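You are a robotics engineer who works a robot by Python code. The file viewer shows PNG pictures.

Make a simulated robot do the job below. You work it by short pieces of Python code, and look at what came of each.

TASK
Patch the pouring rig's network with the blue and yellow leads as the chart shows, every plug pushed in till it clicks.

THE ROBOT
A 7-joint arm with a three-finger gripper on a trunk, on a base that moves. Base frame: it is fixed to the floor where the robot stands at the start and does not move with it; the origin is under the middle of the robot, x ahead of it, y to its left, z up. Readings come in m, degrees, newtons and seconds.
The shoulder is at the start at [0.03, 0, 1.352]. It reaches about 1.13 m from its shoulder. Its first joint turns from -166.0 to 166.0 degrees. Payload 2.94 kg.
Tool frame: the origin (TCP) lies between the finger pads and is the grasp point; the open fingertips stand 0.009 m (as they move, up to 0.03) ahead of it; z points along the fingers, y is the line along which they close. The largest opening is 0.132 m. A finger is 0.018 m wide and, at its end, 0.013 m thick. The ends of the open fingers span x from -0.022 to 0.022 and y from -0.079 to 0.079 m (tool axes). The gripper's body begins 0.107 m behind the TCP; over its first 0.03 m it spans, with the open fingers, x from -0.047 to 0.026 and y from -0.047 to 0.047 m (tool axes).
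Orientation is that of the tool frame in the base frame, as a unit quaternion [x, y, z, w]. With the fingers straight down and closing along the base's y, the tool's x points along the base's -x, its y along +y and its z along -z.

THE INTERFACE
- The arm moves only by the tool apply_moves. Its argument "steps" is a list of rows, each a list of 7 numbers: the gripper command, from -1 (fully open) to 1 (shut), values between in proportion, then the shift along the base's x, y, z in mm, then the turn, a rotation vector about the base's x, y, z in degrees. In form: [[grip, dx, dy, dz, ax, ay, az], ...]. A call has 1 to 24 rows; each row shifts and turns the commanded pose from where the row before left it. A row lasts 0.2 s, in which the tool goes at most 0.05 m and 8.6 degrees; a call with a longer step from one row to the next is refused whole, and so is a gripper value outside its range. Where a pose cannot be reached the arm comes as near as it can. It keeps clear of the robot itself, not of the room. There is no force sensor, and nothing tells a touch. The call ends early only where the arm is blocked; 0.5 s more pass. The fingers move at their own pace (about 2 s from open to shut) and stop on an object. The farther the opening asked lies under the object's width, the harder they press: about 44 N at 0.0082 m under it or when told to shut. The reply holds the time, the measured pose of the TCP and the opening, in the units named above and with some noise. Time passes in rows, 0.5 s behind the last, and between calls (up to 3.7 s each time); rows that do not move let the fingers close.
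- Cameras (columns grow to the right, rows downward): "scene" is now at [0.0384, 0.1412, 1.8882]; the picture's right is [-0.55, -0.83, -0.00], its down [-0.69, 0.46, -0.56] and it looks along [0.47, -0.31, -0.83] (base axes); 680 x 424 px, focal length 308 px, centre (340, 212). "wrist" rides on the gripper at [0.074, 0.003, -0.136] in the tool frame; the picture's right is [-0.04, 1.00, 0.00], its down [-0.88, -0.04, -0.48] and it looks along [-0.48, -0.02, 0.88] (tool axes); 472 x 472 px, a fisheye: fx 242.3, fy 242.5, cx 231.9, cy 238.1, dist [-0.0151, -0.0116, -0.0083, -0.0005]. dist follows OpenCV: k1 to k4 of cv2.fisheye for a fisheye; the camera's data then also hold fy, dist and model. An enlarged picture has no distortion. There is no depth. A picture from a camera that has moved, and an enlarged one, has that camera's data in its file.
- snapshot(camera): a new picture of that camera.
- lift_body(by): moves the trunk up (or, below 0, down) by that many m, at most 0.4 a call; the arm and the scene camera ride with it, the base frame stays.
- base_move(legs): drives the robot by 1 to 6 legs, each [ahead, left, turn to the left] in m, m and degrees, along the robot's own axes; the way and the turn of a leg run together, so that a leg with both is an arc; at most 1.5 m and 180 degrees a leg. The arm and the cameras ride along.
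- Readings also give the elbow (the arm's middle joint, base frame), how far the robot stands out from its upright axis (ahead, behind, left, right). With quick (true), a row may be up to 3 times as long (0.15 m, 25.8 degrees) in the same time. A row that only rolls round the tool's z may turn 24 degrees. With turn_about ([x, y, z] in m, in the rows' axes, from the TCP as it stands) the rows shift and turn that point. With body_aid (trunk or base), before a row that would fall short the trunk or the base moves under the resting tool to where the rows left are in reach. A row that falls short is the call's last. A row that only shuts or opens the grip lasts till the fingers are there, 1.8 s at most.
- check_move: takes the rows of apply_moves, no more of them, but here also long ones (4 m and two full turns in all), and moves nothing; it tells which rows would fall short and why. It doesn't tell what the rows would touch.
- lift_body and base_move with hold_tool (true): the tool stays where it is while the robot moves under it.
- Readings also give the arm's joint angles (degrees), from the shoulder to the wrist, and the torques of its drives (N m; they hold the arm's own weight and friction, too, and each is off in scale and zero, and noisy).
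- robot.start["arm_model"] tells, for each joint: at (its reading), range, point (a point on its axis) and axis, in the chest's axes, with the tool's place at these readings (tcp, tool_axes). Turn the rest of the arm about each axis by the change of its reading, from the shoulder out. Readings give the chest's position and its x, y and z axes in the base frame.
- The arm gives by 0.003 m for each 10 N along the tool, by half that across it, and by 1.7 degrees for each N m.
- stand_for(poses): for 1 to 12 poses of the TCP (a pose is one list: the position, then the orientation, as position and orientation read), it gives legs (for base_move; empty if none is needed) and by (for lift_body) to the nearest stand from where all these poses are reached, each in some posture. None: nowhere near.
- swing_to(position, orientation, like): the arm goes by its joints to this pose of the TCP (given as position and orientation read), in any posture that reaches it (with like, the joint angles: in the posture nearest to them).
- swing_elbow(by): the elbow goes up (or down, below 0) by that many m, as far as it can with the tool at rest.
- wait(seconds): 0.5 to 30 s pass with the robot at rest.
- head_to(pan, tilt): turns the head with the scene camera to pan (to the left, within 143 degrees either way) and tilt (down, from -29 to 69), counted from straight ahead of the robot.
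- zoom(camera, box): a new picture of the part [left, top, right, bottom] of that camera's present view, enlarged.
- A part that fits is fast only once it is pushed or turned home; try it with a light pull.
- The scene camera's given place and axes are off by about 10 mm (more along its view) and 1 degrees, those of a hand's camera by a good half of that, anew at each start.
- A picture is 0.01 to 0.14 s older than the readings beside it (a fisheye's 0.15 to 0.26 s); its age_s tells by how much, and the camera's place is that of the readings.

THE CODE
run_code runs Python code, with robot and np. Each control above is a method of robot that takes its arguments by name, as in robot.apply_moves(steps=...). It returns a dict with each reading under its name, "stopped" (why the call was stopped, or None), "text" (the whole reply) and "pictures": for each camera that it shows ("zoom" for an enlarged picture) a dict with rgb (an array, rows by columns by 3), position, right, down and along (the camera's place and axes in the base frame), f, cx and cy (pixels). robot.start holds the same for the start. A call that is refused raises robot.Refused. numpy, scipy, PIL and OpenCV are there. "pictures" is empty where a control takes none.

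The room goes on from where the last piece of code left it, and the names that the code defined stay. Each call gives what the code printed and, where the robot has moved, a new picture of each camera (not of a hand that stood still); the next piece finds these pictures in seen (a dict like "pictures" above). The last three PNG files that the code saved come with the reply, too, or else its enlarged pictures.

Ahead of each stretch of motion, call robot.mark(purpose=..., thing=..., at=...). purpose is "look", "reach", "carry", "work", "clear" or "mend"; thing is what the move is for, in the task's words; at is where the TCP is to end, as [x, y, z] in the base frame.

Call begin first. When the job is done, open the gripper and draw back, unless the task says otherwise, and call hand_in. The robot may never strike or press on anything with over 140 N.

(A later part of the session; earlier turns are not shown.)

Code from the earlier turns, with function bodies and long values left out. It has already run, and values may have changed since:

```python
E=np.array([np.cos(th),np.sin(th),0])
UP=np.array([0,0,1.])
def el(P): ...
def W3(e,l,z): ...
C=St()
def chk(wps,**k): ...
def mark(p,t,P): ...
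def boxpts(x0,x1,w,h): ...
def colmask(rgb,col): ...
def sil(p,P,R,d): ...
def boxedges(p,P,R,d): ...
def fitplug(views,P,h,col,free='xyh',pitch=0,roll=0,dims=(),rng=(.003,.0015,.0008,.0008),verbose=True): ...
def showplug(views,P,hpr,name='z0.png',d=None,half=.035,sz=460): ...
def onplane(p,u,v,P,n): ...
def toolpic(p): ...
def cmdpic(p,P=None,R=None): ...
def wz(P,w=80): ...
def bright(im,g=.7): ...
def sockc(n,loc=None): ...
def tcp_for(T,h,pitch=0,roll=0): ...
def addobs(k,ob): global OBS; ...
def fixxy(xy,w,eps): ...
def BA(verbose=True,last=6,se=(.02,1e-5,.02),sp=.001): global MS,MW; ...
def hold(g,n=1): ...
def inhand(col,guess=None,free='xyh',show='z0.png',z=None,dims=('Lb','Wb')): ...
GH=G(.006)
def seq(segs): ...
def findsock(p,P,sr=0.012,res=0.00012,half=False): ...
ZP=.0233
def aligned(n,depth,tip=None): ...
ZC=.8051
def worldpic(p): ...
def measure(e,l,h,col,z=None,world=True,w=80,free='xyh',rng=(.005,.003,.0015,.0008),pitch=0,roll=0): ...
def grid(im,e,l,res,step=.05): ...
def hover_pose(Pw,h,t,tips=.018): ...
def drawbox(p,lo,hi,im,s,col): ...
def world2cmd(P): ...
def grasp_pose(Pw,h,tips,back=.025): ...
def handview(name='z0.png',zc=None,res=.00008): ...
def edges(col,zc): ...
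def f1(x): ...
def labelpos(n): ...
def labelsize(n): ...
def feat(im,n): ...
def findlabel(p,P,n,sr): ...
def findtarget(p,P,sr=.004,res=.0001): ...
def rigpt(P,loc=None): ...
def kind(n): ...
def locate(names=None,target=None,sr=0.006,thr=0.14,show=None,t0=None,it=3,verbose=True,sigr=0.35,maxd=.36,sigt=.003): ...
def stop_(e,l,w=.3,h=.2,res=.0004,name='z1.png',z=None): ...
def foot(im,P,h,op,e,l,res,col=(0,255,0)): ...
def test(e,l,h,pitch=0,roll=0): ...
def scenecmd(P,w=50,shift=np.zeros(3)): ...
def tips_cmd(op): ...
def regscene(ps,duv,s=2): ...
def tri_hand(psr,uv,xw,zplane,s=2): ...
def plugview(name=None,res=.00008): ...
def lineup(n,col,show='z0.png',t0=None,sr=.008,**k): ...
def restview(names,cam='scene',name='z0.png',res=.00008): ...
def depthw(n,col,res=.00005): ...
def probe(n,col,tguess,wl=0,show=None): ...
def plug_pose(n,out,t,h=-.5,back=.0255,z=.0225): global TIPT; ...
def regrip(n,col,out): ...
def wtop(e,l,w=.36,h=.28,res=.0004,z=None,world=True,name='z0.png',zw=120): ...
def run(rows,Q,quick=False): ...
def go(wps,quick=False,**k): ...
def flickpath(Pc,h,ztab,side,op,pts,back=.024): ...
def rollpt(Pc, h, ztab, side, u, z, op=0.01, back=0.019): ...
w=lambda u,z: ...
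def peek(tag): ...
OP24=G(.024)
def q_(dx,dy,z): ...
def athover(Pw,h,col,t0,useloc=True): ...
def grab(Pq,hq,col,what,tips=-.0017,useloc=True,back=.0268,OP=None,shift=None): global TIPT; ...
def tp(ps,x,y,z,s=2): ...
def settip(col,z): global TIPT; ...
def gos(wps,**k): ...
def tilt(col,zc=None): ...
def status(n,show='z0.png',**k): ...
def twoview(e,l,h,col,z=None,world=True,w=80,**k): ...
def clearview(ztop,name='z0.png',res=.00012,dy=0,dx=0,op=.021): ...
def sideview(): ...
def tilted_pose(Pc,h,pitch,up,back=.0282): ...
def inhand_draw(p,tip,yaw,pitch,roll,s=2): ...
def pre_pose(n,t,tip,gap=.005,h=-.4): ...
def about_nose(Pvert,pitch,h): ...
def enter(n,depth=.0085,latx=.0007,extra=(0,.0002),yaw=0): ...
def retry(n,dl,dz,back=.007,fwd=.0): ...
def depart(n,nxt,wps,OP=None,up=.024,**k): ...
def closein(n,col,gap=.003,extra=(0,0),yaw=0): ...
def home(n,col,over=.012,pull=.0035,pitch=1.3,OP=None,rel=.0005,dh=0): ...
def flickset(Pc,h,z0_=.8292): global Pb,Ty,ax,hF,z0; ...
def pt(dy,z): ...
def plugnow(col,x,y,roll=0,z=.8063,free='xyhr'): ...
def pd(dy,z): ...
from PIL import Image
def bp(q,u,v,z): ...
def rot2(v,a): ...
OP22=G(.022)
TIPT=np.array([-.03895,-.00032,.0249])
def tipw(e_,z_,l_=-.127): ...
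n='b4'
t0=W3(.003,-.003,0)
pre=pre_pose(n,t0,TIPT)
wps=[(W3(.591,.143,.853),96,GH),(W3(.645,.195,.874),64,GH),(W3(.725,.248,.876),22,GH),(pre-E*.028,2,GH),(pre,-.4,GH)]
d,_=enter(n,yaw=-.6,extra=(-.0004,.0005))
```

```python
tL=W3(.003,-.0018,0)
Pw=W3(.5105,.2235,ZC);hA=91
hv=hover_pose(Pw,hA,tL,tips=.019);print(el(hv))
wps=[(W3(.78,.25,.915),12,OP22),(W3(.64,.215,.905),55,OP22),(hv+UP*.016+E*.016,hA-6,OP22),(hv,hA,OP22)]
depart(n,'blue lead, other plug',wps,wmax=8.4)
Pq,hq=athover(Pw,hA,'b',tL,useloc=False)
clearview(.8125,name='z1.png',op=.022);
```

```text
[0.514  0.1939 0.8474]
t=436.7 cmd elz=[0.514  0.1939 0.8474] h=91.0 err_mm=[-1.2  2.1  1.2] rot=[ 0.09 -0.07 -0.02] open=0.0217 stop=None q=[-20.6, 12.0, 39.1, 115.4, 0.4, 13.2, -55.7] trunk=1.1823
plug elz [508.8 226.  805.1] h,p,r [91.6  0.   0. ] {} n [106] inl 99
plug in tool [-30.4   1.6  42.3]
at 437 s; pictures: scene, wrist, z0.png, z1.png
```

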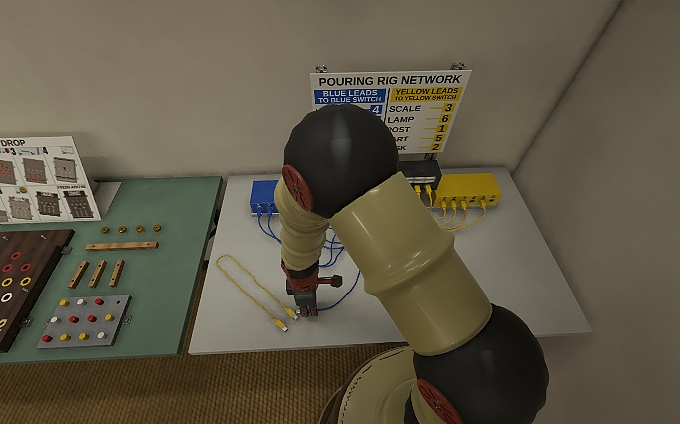

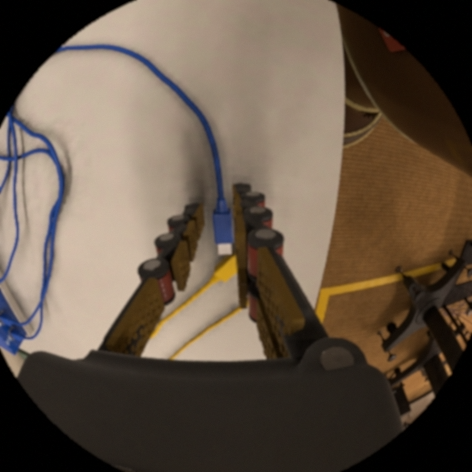

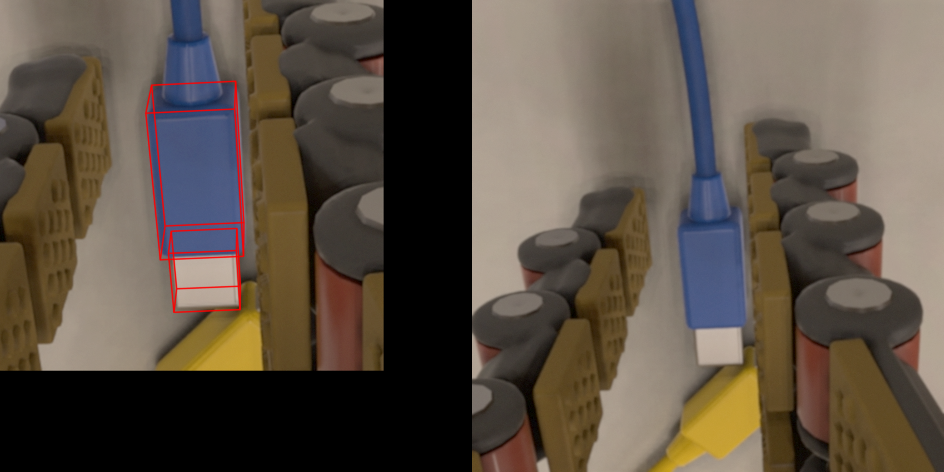

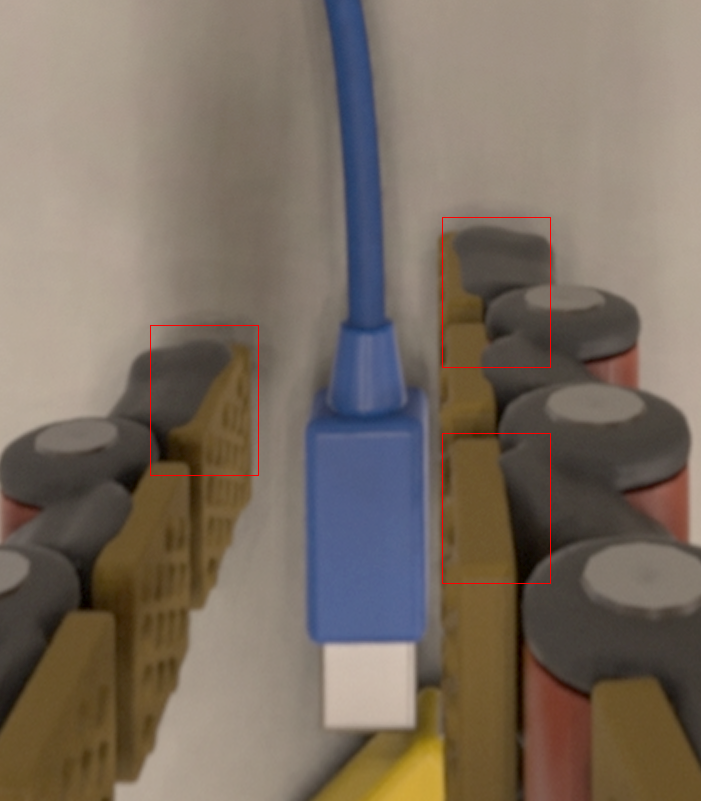

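```python
im=grab(Pq,hq,'b','blue lead, other plug',tips=0,useloc=False,back=.0277,OP=OP22)
settip('b',ZP+.0001);tilt('b')
```

```text
t=439.7 cmd elz=[0.5126 0.1965 0.8284] h=91.6 err_mm=[0.5 3.1 0.5] rot=[-0.12  0.23 -0.2 ] open=0.0148 stop=None q=[-21.2, 14.4, 40.2, 113.7, -0.1, 11.5, -55.1] trunk=1.1823
[0.29, -19.44, -16.74, -4.07, 0.03, 0.03, 0.07]
held: front x -27.41  side y -7.08 -7.11  nose end x -38.51 nose side y -5.15
TIPT [-39.0122  -0.4     23.4   ]
held: front x -27.41  side y -7.09 -7.11  nose end x -38.51 nose side y -5.15
TIPT [-39.01  -0.2   23.4 ]
in hand: yaw 0.2  front slope -0.5  roll -0.6
at 440 s; pictures: scene, wrist, z1.png
```

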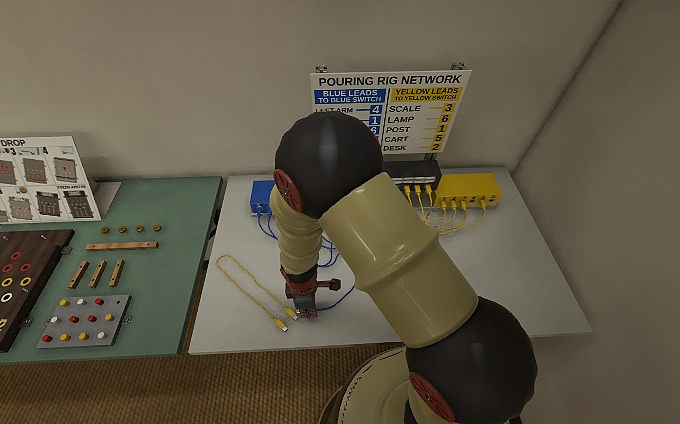

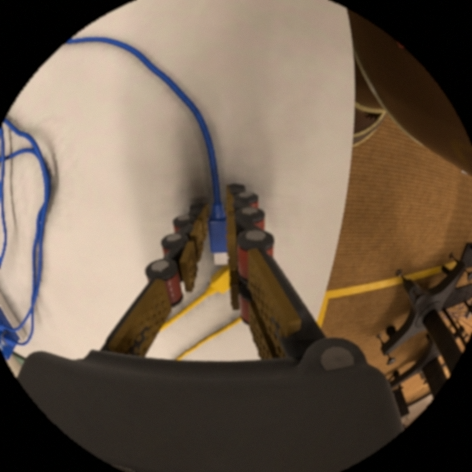

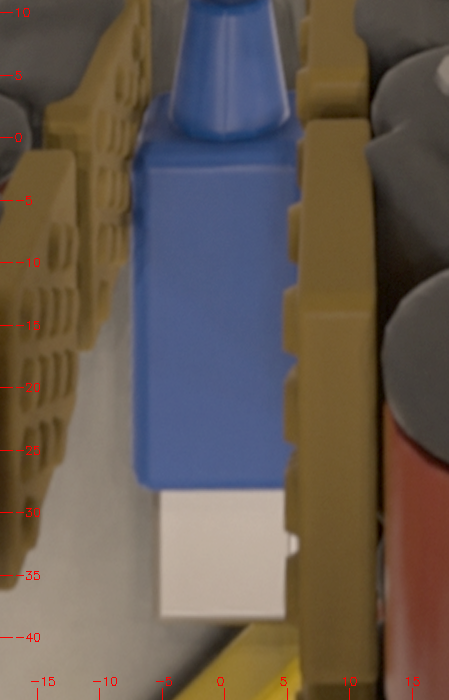

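```python
n='LEFT ARM';t0=W3(.0015,-.0033,-.0003)
pre=pre_pose(n,t0,TIPT);print(el(pre))
wps=[(W3(.519,.190,.858),89,GH),(W3(.575,.165,.925),62,GH),(W3(.665,.13,.966),26,GH),(W3(.745,.112,.966),4,GH),(pre-E*.028,0,GH),(pre,-.4,GH)]
chk(wps,vmax=.028)
mark('carry','blue lead plug to LEFT ARM',pre)
gos(wps,vmax=.028)
im=lineup(n,'b',t0=t0);tilt('b')
```

```text
[0.8302 0.1102 0.9605]
17 rows: every row is in reach
t=443.6 cmd elz=[0.8302 0.1102 0.9605] h=-0.4 err_mm=[1.  1.6 0.5] rot=[-0.33 -0.16 -0.03] open=0.0148 stop=None q=[2.2, 29.7, 21.3, 82.1, -0.4, 46.4, 13.7] trunk=1.183
locate t [-0.09 -2.34 -0.45] w [ 0.16  0.06 -0.41] sd [0.17 0.14 0.16] m:b3=0.19 l:b3=0.09 l:b5=0.12 l:b6=0.10 m:LEFT=0.07 l:WRIS=0.12 l:STOP=0.11 m:LAMP=0.15
held: front x -27.34  side y -7.12 -7.11  nose end x -39.14 nose side y -5.80
socket in tool [-42.41   0.55  23.58]  miss (ahead, left, up) mm [ 3.4   0.72 -0.18]
in hand: yaw -0.2  front slope -0.8  roll -1.5
at 444 s; pictures: scene, wrist, z2.png, z0.png
```

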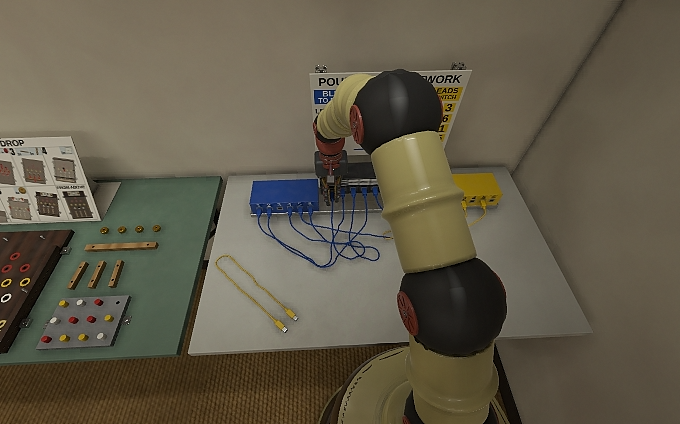

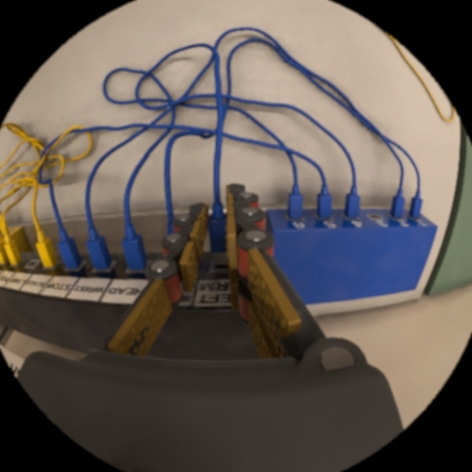

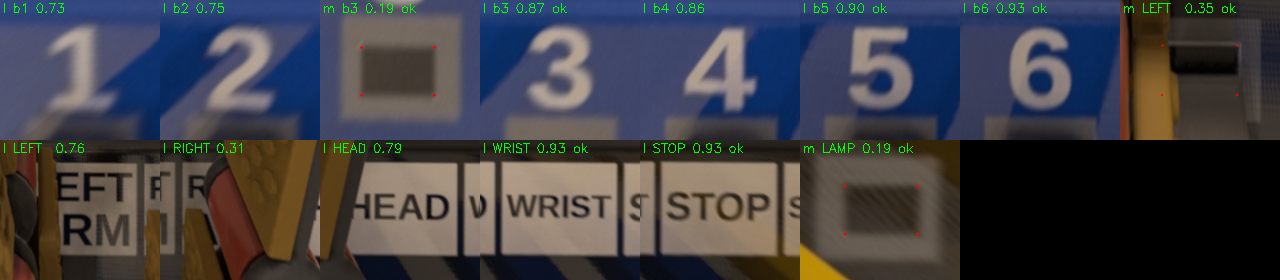

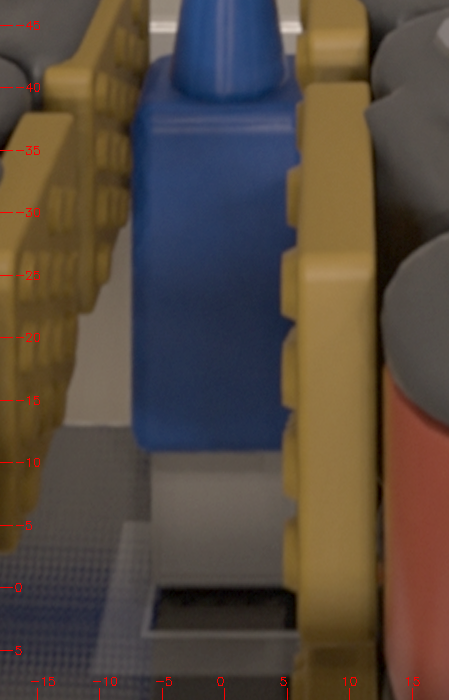

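```python
d,_=enter(n,yaw=-.2,extra=(-.0002,.0004))
if d>2.8: print(home(n,'b',pull=.003))
```

```text
t=445.5 cmd elz=[0.8421 0.111  0.9607] h=-0.3 err_mm=[-2.3  2.3  1.4] rot=[-0.37  0.18 -0.18] open=0.0148 stop=None q=[2.3, 31.5, 20.6, 80.0, -0.4, 48.0, 13.5] trunk=1.1826
[0.9, -30.59, -26.06, -14.33, -0.17, -1.96, 0.08]
t [ 3.3 -2.7 -0.8] sd [0.2  0.19 0.14] nose depth 4.98  socket left -0.28 up -0.66
t=446.7 cmd elz=[0.8559 0.1109 0.9601] h=-0.3 err_mm=[-9.5  2.5  0.4] rot=[-0.64  1.79 -0.07] open=0.0152 stop=None q=[2.4, 34.5, 17.5, 79.5, -0.4, 49.1, 13.2] trunk=1.1827
t [10.9 -2.8 -0.7] sd [0.24 0.2  0.15] nose depth 11.01  socket left -0.37 up -0.32
   force ~27.2 N  j4 -23.6 j5 -0.91  body front -0.97 mm  pitch -0.60
t=447.4 cmd elz=[0.8414 0.1109 0.9607] h=-0.3 err_mm=[ 4.7  2.3 -0.6] rot=[-0.03  0.23  0.05] open=0.0152 stop=None q=[2.5, 32.9, 18.1, 81.2, 0.0, 47.7, 12.9] trunk=1.1828
t [-3.5 -2.6  0.4] sd [0.2  0.19 0.15] nose depth 11.10  socket left -0.38 up 0.55
   force ~-0.8 N  j4 -11.3 j5 0.30  body front -0.27 mm  pitch -0.19
t=449.1 cmd elz=[0.8449 0.1109 0.9607] h=-0.3 err_mm=[0.2 1.3 1.4] rot=[-0.01  0.11  0.05] open=0.0208 stop=None q=[2.5, 32.9, 18.0, 81.1, 0.0, 47.7, 12.8] trunk=1.1819
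t [-0.1 -2.6 -1. ] sd [0.21 0.2  0.15] nose depth 11.27  socket left -0.38 up -0.88
   force ~-0.0 N  j4 -11.0 j5 0.06  body front -0.36 mm  pitch -0.13
True
at 449 s; pictures: scene, wrist, z0.png
```

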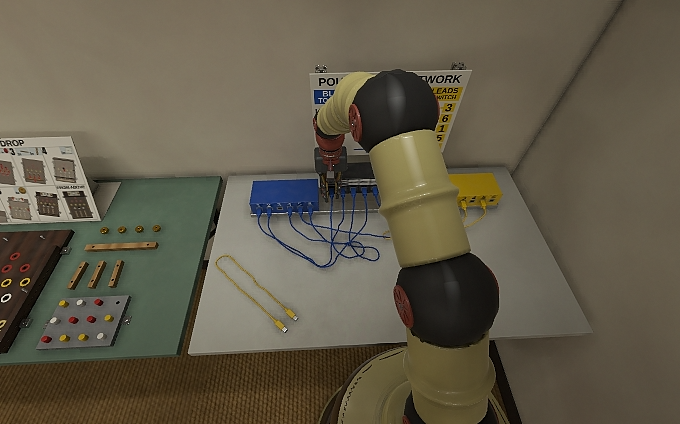

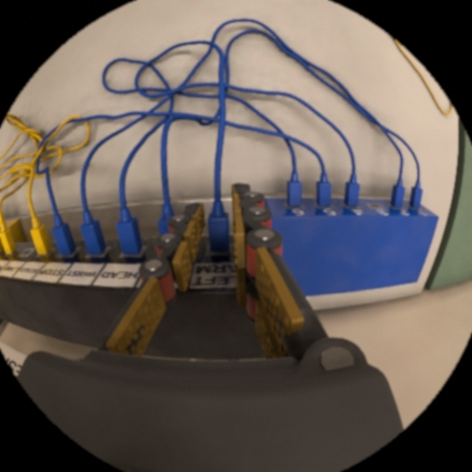

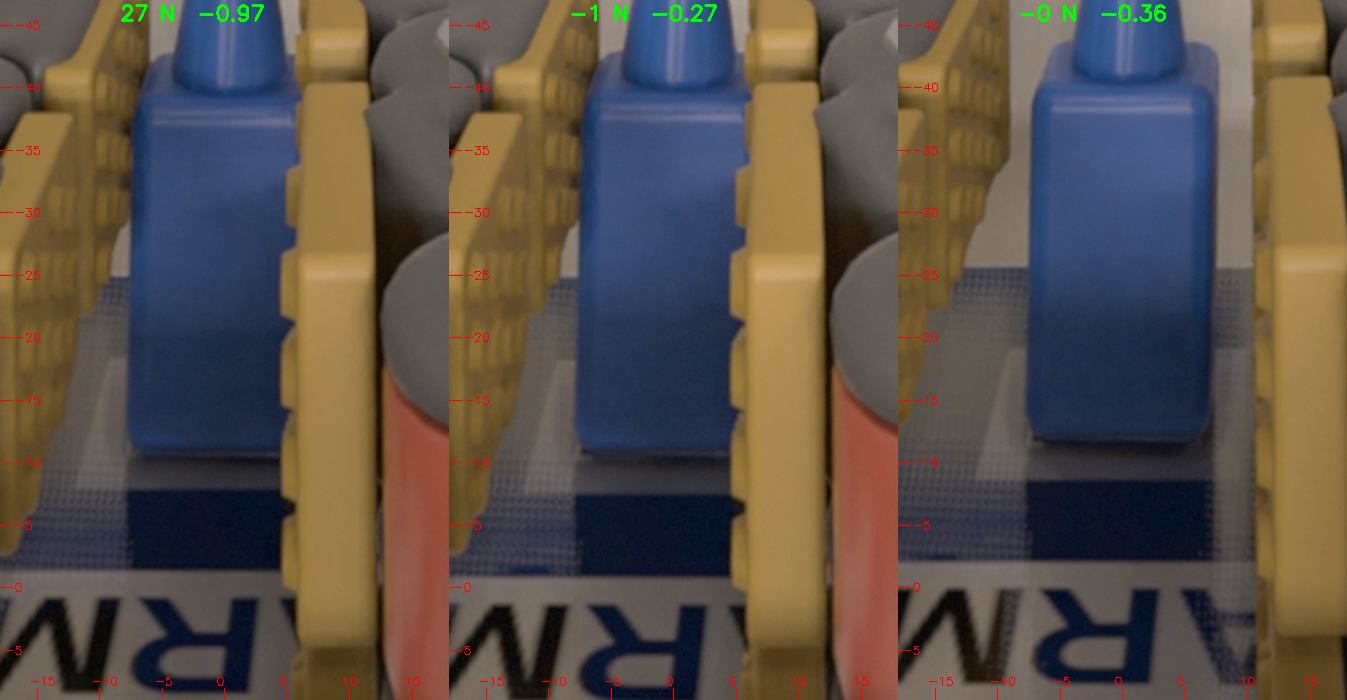

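```python
tL=W3(.004,-.0018,0)
res_={}
for nm,e_,l_ in(('A1',.502,.241),('A2',.469,.271)):
    P=W3(e_,l_,ZC);ps=scenecmd(P,34);Pq,hq,_=fitplug([ps],P,-136,'y',rng=(.004,.002,.001));res_[nm]=(Pq,hq)
Pw=res_['A1'][0]+W3(-.003,.003,0)
for hA,ro in((-136,0),(-132,0),(-129,0),(-136,-3),(-134,-2)):
    hv=hover_pose(Pw,hA,tL,tips=.019)
    wps=[(C.P+UP*.024,C.h,C.g),(W3(.775,.125,.99),-22,OP24),(W3(.64,.20,.93),-85,OP24),(hv+UP*.016+E*.012,hA+6,OP24,0,ro),(hv,hA,OP24,0,ro),(hv-UP*.019,hA,OP24,0,ro)]
    print(hA,ro,end=' ');chk(wps)
```

```text
plug elz [499.5 240.9 805.1] h,p,r [-134.2    0.     0. ] {} n [91] inl 79
plug elz [468.1 270.  805.1] h,p,r [-132.7    0.     0. ] {} n [96] inl 80
-136 0 20 rows: would fall short: row 19 (row 19: joint 7 at its end (1 is at the shoulder); short by 0.015 m and 4.0 degrees; the last pose is in reach with the trunk moved by 0.05 m; with body_aid the robot looks for a place from which the rows are in reach)
-132 0 19 rows: every row is in reach
-129 0 19 rows: every row is in reach
-136 -3 20 rows: every row is in reach
-134 -2 19 rows: every row is in reach
at 449 s; pictures: scene, wrist, 3747_zoom.png, 3749_zoom.png
```

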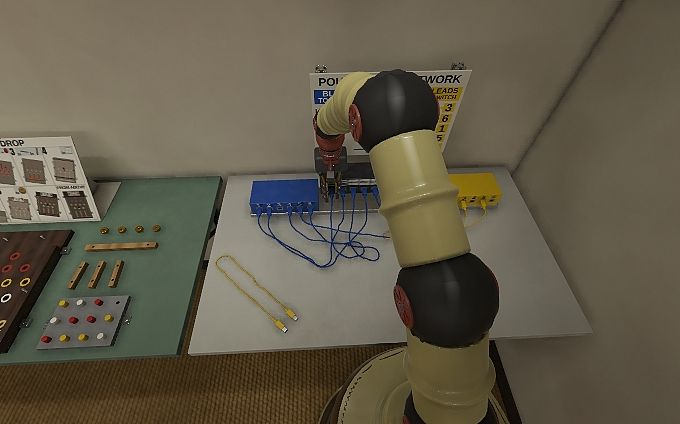

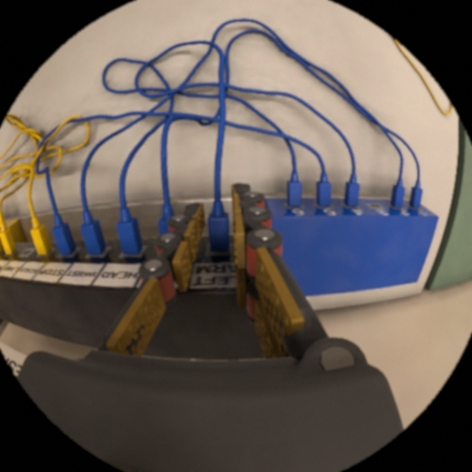

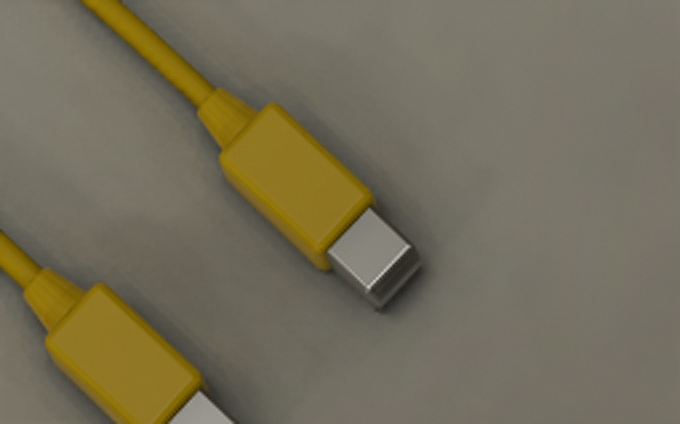

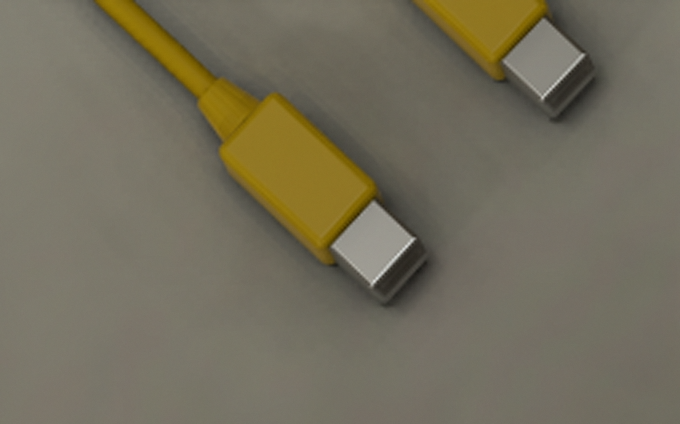

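```python
hA=-131;Pw=W3(.4975,.2435,ZC)
hv=hover_pose(Pw,hA,tL,tips=.019);print(el(hv))
wps=[(W3(.775,.125,.99),-22,OP24),(W3(.64,.20,.93),-85,OP24),(hv+UP*.016+E*.012,hA+6,OP24),(hv,hA,OP24)]
depart(n,'last yellow lead, first plug',wps,wmax=8.4)
Pq,hq=athover(Pw,-134,'y',tL,useloc=False)
clearview(.8125,name='z1.png',op=.024);
```

```text
[0.5197 0.2627 0.8474]
t=453.2 cmd elz=[0.5197 0.2627 0.8474] h=-131.0 err_mm=[ 0.8  3.6 -0.1] rot=[0.17 0.38 0.03] open=0.0234 stop=None q=[-27.5, 17.1, 35.7, 109.5, 1.2, 17.7, 172.5] trunk=1.1824
plug elz [494.8 241.4 805.1] h,p,r [-133.5    0.     0. ] {} n [102] inl 61
plug in tool [-31.2  -0.7  42.3]
at 454 s; pictures: scene, wrist, z0.png, z1.png
```

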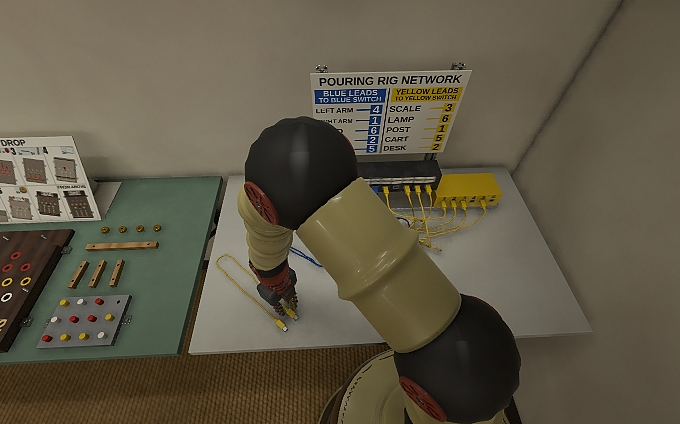

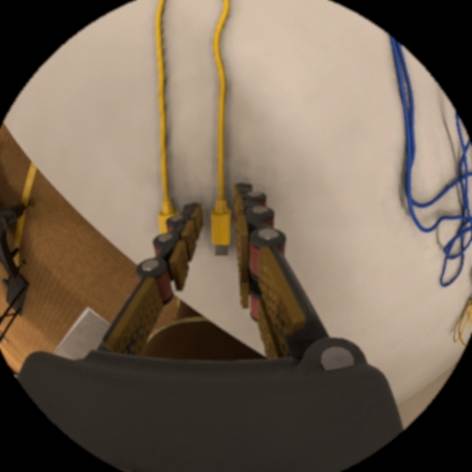

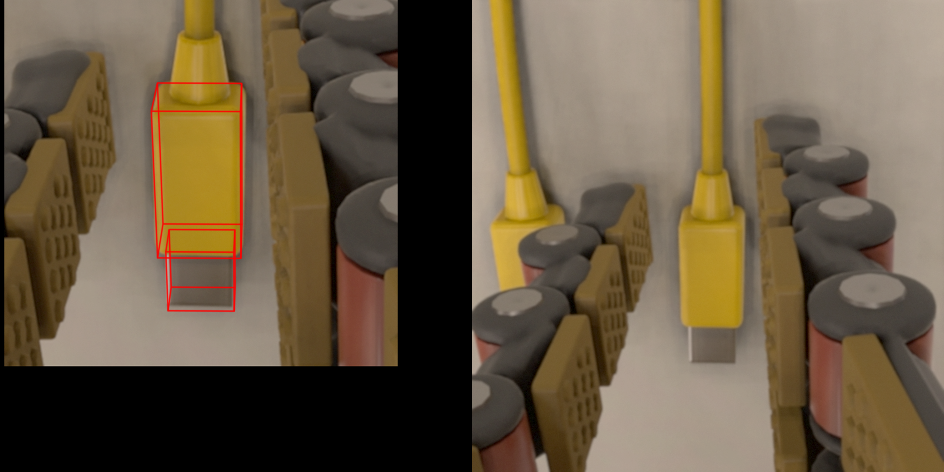

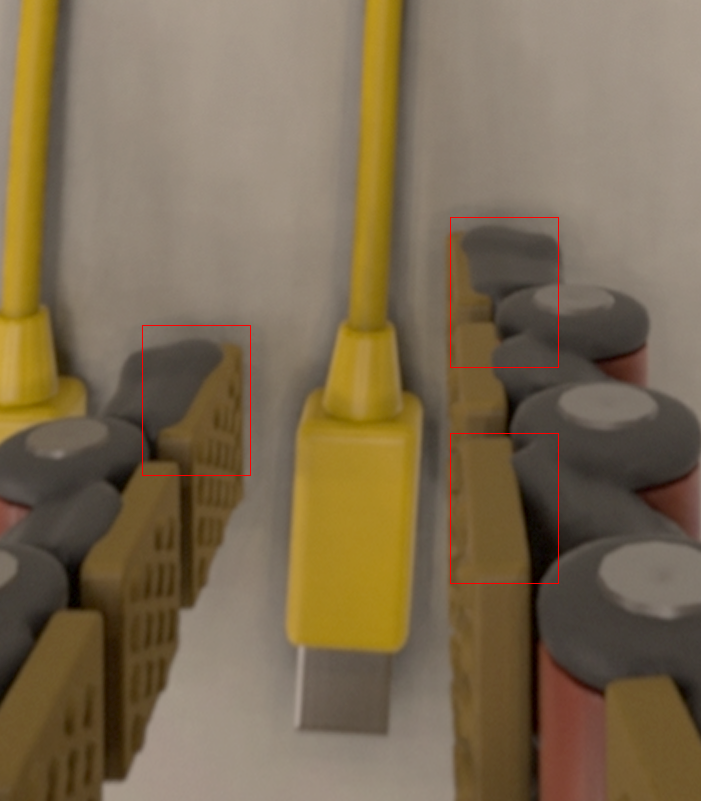

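```python
im=grab(Pq,np.array([-131.,0,0]),'y','last yellow lead, first plug',tips=0,useloc=False,back=.028,OP=OP24,shift=C.R[:,1]*.0008)
settip('y',ZP+.0001);tilt('y')
```

```text
t=456.2 cmd elz=[0.5178 0.2602 0.8284] h=-131.0 err_mm=[0.7 2.6 0.7] rot=[0.01 0.41 0.28] open=0.0152 stop=None q=[-27.4, 18.8, 36.9, 108.8, 1.2, 15.4, 172.3] trunk=1.1824
[0.3, -21.4, -17.81, -5.01, 0.08, 0.04, 0.02]
held: front x -27.56  side y -7.92 -7.74  nose end x -38.41 nose side y -6.25
TIPT [-39.1622  -0.4     23.4   ]
held: front x -27.57  side y -7.92 -7.73  nose end x -38.42 nose side y -6.25
TIPT [-39.17  -0.56  23.4 ]
in hand: yaw -1.5  front slope 3.0  roll 2.4
at 456 s; pictures: scene, wrist, z1.png
```

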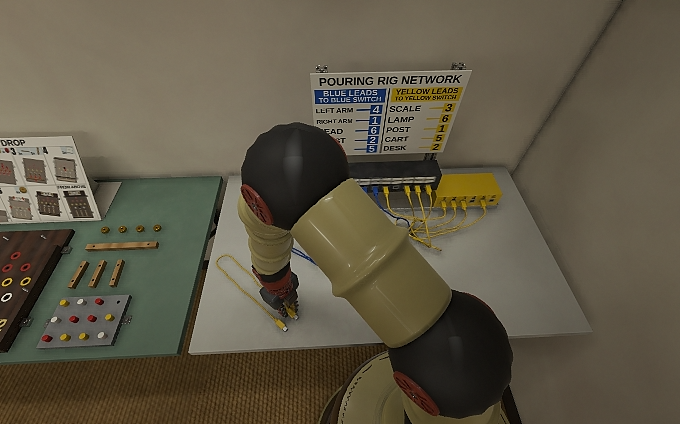

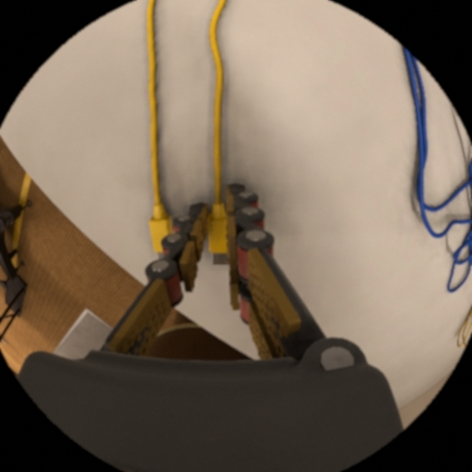

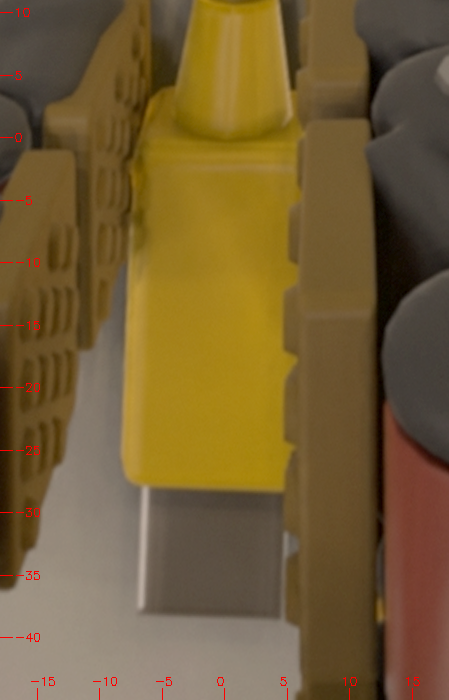

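```python
n='LAMP';t0=W3(-.002,-.0031,-.0005)
pre=pre_pose(n,t0,TIPT);print(el(pre))
wps=[(W3(.530,.252,.852),-125,GH),(W3(.595,.195,.878),-98,GH),(W3(.655,.10,.915),-74,GH)]
chk(wps,vmax=.024)
mark('carry','last yellow lead, plug to LAMP',pre)
go(wps,vmax=.024)
_=stop_(.60,.25,w=.56,h=.40,res=.0006,name='z0.png')
```

```text
[ 0.8265 -0.1053  0.9603]
11 rows: every row is in reach
t=458.8 cmd elz=[0.655 0.1   0.915] h=-74.0 err_mm=[-0.3  2.1  0. ] rot=[0.17 0.3  0.01] open=0.0152 stop=None q=[-1.2, 13.8, 30.8, 107.2, 0.4, 28.1, 90.1] trunk=1.1829
at 459 s; pictures: scene, wrist, z0.png
```

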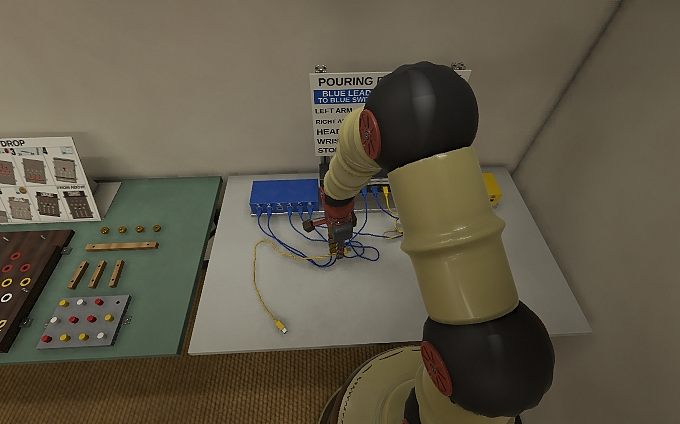

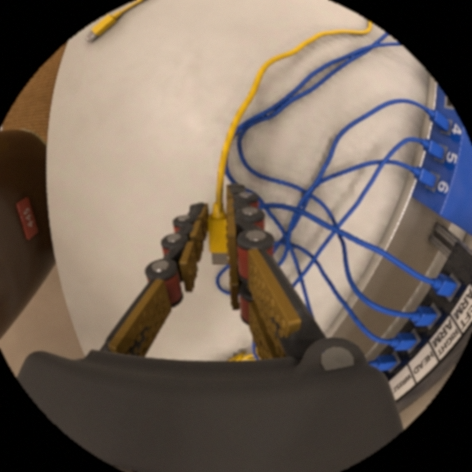

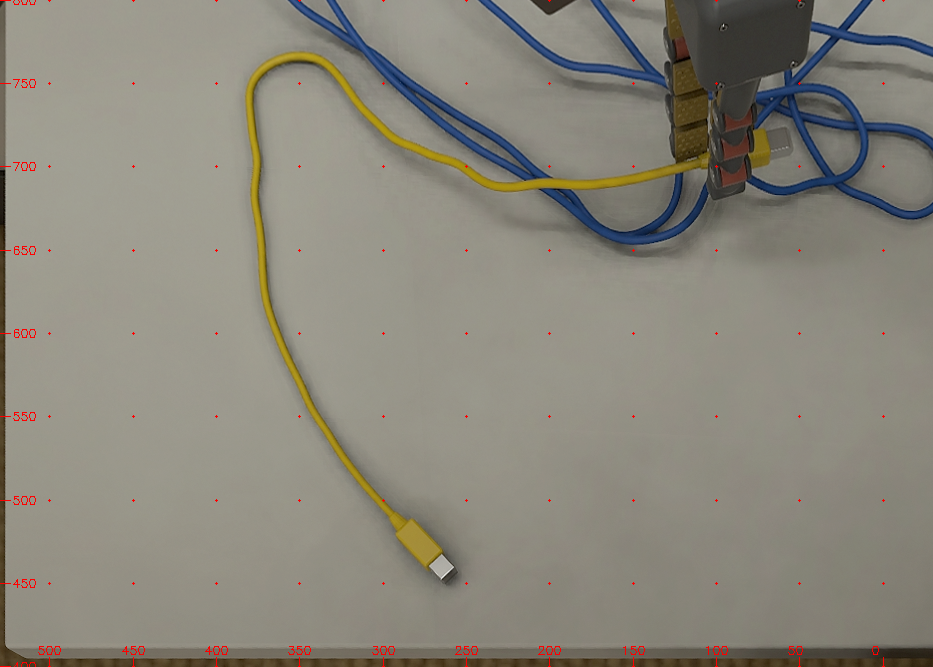

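```python
wps=[(W3(.685,.0,.957),-55,GH),(W3(.735,-.082,.969),-18,GH),(pre-E*.028,-2,GH),(pre,.4,GH)]
pre=pre_pose(n,t0,TIPT,h=.8);wps[-1]=(pre,.8,GH)
mark('carry','last yellow lead, plug to LAMP',pre)
gos(wps,vmax=.022)
im=lineup(n,'y',t0=t0);tilt('y')
_=stop_(.62,.18,w=.60,h=.44,res=.0006,name='z1.png')
```

```text
t=463.1 cmd elz=[ 0.8265 -0.1061  0.9603] h=0.8 err_mm=[0.4 2.7 0.3] rot=[-0.21 -0.15 -0.19] open=0.0152 stop=None q=[21.7, 28.0, 21.9, 84.8, 0.0, 45.0, -7.3] trunk=1.183
locate t [-3.37 -2.33  0.01] w [-0.18 -0.08 -0.24] sd [0.1  0.13 0.16] l:RIGH=0.04 l:HEAD=0.03 l:WRIS=0.03 l:STOP=0.01 m:LAMP=0.11 l:DESK=0.01 l:y1=0.06 l:y2=0.05
held: front x -27.27  side y -7.94 -7.70  nose end x -38.92 nose side y -7.00
socket in tool [-42.85  -0.11  22.83]  miss (ahead, left, up) mm [3.68 0.5  0.57]
in hand: yaw -2.0  front slope 2.1  roll 0.1
at 464 s; pictures: scene, wrist, z2.png, z0.png, z1.png
```

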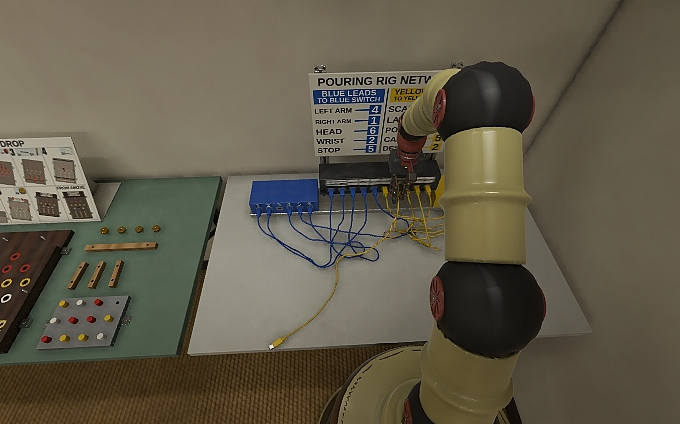

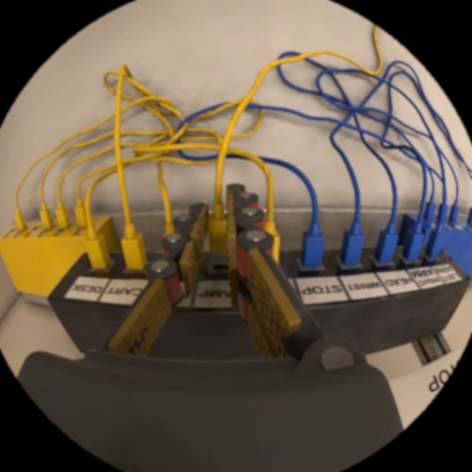

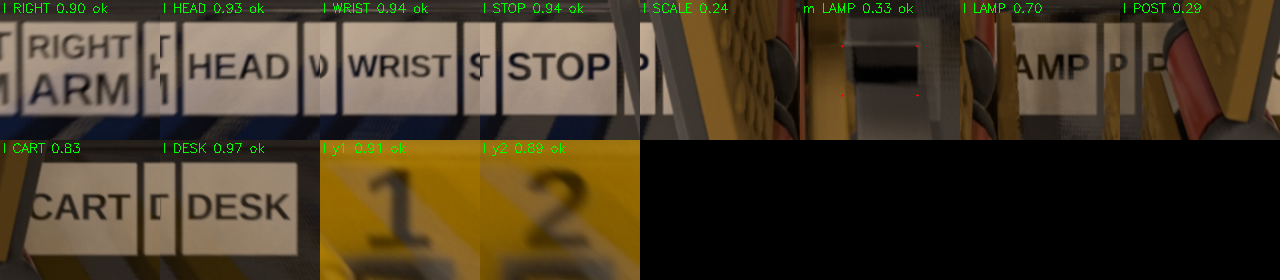

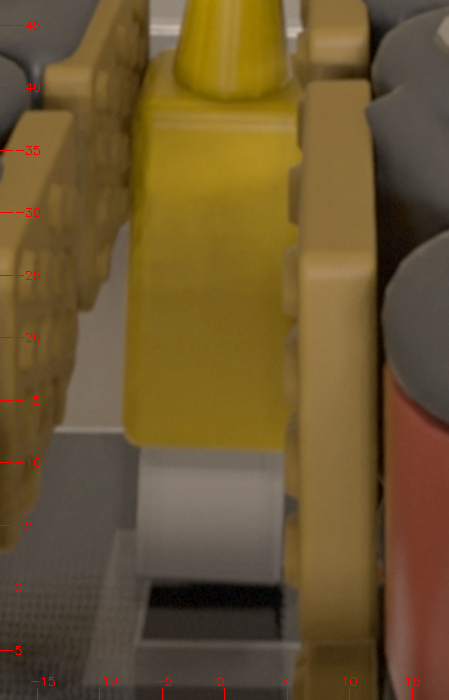

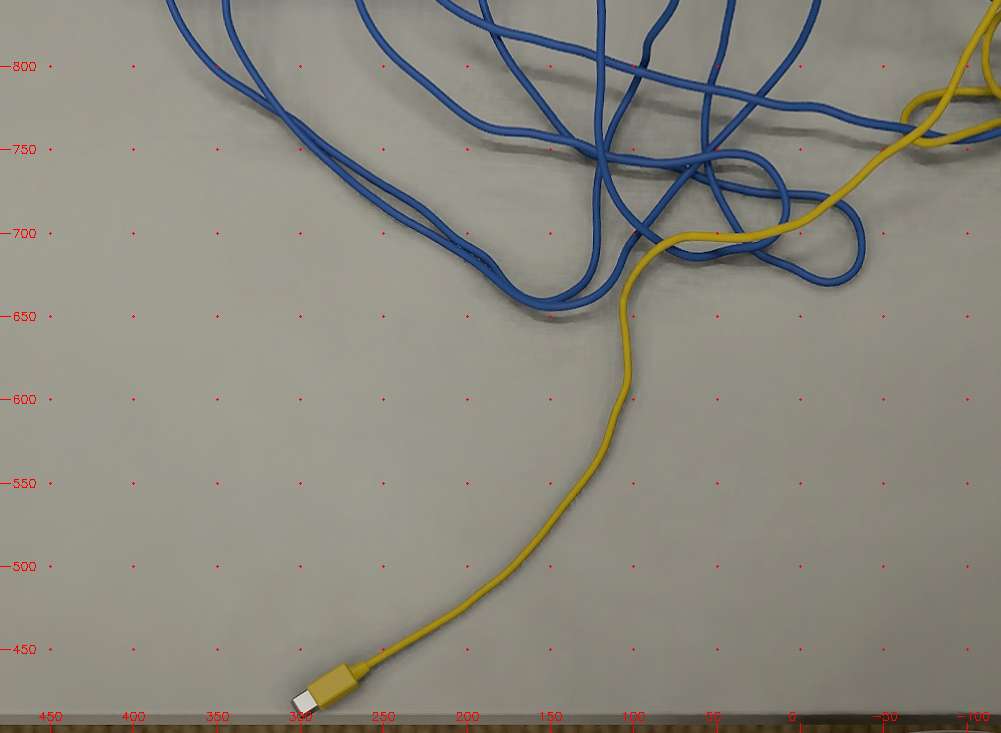

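```python
d,_=enter(n,yaw=-2.0,extra=(.0003,.0003))
if d>2.8: print(home(n,'y',pull=.003))
```

```text
t=464.9 cmd elz=[ 0.8387 -0.1052  0.9612] h=1.6 err_mm=[-2.2  1.3  0.2] rot=[-0.05  0.34  0.07] open=0.0152 stop=None q=[21.5, 29.5, 21.2, 82.9, 0.0, 46.5, -7.9] trunk=1.1828
[-1.45, -30.36, -25.65, -13.72, 0.39, -1.46, 0.03]
t [ 1.3 -2.6 -0.2] sd [0.09 0.14 0.12] nose depth 3.67  socket left -1.13 up -0.41
t=465.9 cmd elz=[ 0.8525 -0.1054  0.9605] h=1.6 err_mm=[-10.3   1.6  -0.3] rot=[-0.33  1.72 -0.04] open=0.0152 stop=None q=[21.3, 31.1, 20.7, 81.1, -0.4, 47.4, -7.5] trunk=1.1818
t [ 7.5 -2.7  0.2] sd [0.21 0.19 0.44] nose depth 11.45  socket left -0.86 up -0.05
   force ~22.4 N  j4 -21.4 j5 0.91  body front -0.02 mm  pitch 0.12
t=467.1 cmd elz=[ 0.838  -0.1054  0.9612] h=1.6 err_mm=[ 3.6  1.7 -0.8] rot=[-0.4  -0.41 -0.27] open=0.0152 stop=None q=[21.4, 30.4, 19.0, 84.5, -0.3, 45.4, -7.4] trunk=1.1817
t [-6.4 -2.7  0.6] sd [0.09 0.15 0.13] nose depth 10.92  socket left -0.91 up 0.20
   force ~-7.1 N  j4 -7.5 j5 0.33  body front -0.17 mm  pitch 0.04
t=468.1 cmd elz=[ 0.8415 -0.1054  0.9612] h=1.6 err_mm=[-0.5  2.2  0. ] rot=[-0.23 -0.03 -0.04] open=0.0206 stop=None q=[21.4, 30.9, 18.8, 83.9, -0.2, 46.0, -7.6] trunk=1.1835
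t [-1.6 -3.7 -0.4] sd [0.09 0.15 0.13] nose depth 9.50  socket left -1.94 up -0.67
   force ~-0.1 N  j4 -11.2 j5 0.09  body front -0.25 mm  pitch -0.10
True
at 468 s; pictures: scene, wrist, z0.png
```

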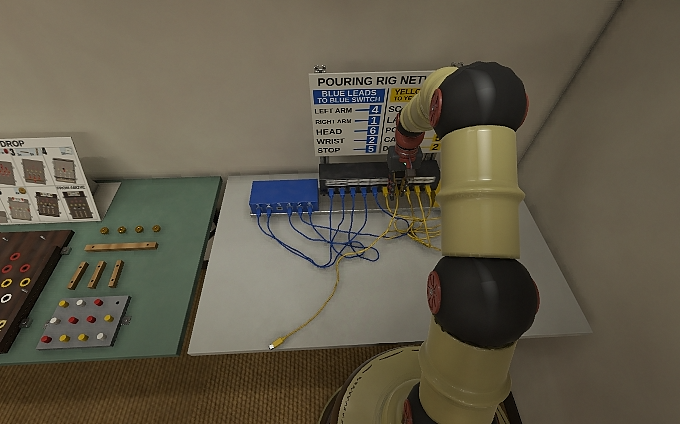

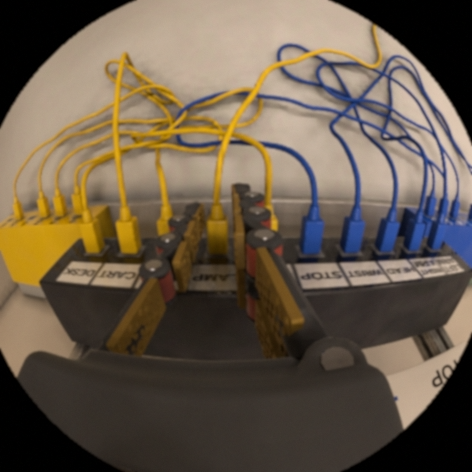

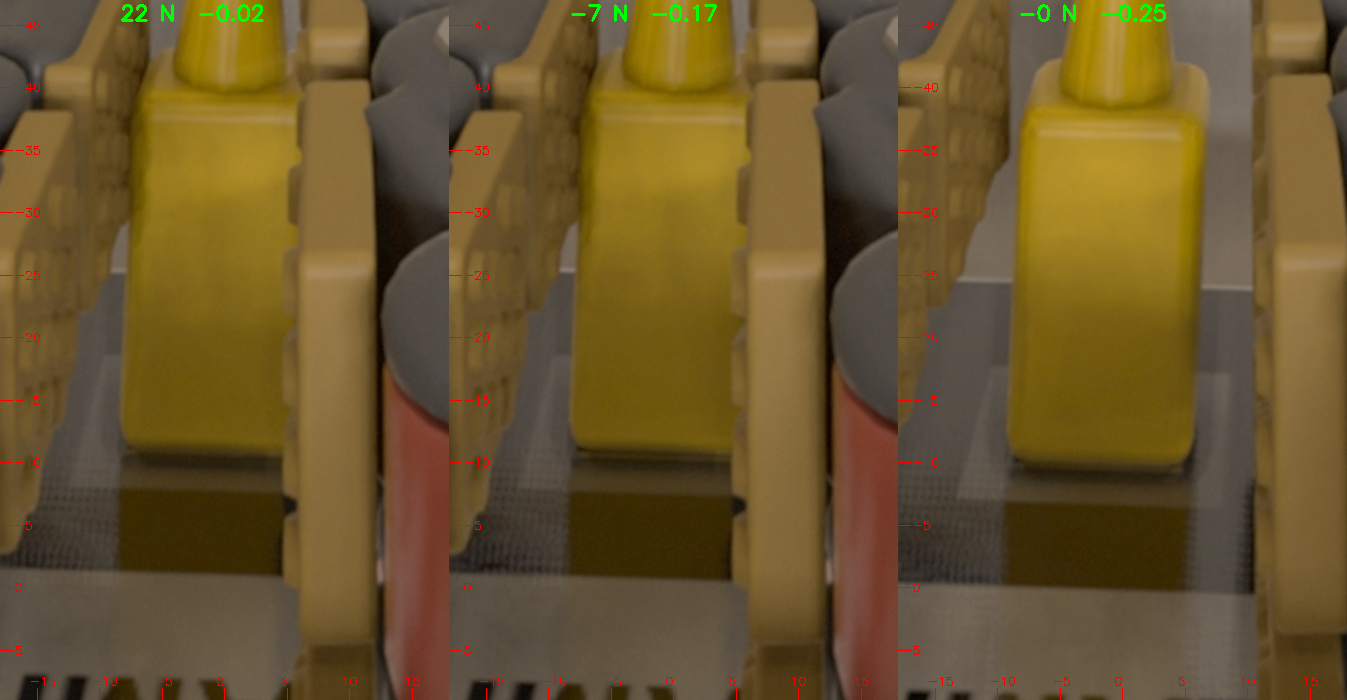

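```python
P=W3(.424,.291,ZC);ps=scenecmd(P,40);Pq,hq,_=fitplug([ps],P,120,'y',rng=(.004,.002,.001))
Image.fromarray(showplug([ps],Pq,hq,None,sz=500)[0]).save('z0.png')
_=stop_(.45,.27,w=.2,h=.12,res=.0002,name='z1.png')
hA=hq[0];Pw=Pq+W3(-.003,.002,0)
hv=hover_pose(Pw,hA,tL,tips=.019);print(el(hv))
wps=[(W3(.775,-.08,.995),16,OP24),(W3(.60,.11,.95),72,OP24),(hv+UP*.02+W3(.014,-.016,0),hA-7,OP24),(hv,hA,OP24)]
chk([(C.P+UP*.024,C.h,C.g)]+wps+[(hv-UP*.019,hA,OP24)])
```

```text
plug elz [420.6 291.9 805.1] h,p,r [122.   0.   0.] {} n [107] inl 65
[0.4363 0.2685 0.8474]
18 rows: every row is in reach
at 468 s; pictures: scene, wrist, z0.png, z1.png
```

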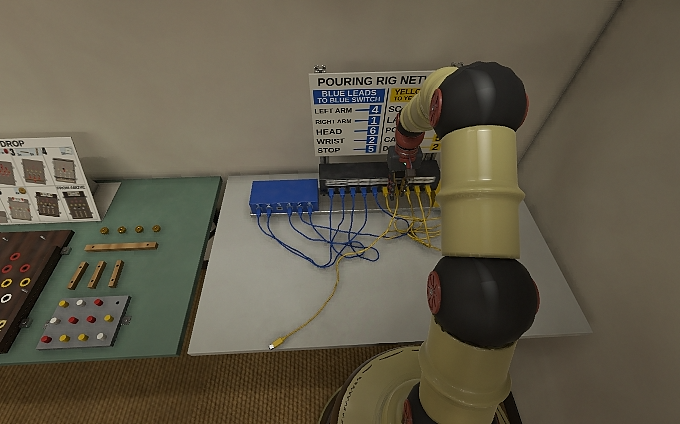

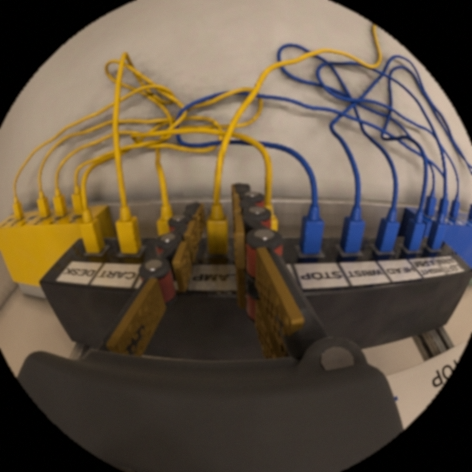

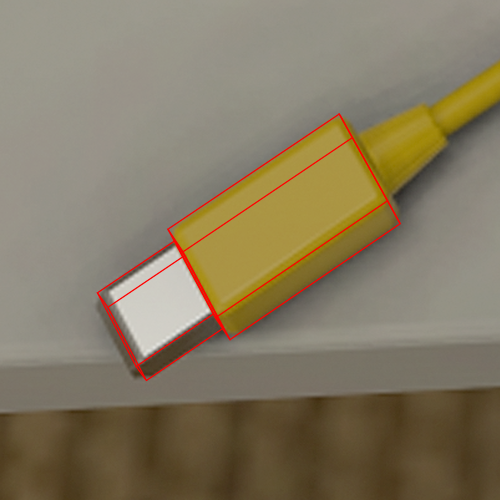

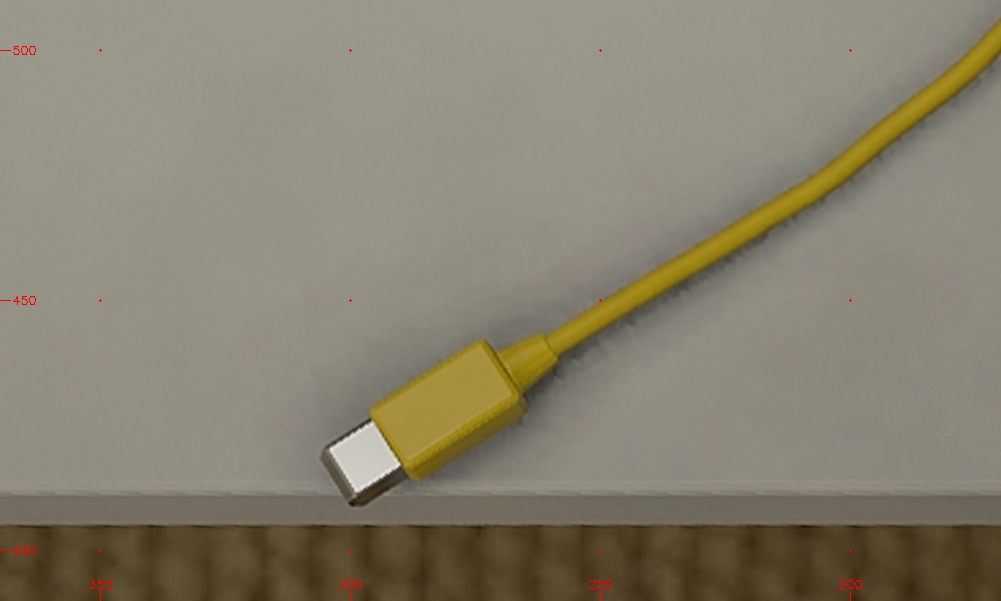

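```python
depart(n,'last yellow lead, other plug',wps,wmax=8.4)
Pq,hq=athover(Pw,hA,'y',tL,useloc=False)
clearview(.8060,name='z1.png',op=.024);
```

```text
t=472.6 cmd elz=[0.4363 0.2685 0.8474] h=122.0 err_mm=[-0.3  3.   0.6] rot=[-0.06  0.15  0.  ] open=0.0235 stop=None q=[-36.9, 12.0, 38.8, 115.9, 0.5, 13.3, -70.6] trunk=1.1822
plug elz [419.1 295.2 805.1] h,p,r [122.3   0.    0. ] {} n [105] inl 98
plug in tool [-28.1  -2.   42.3]
at 473 s; pictures: scene, wrist, z0.png, z1.png
```

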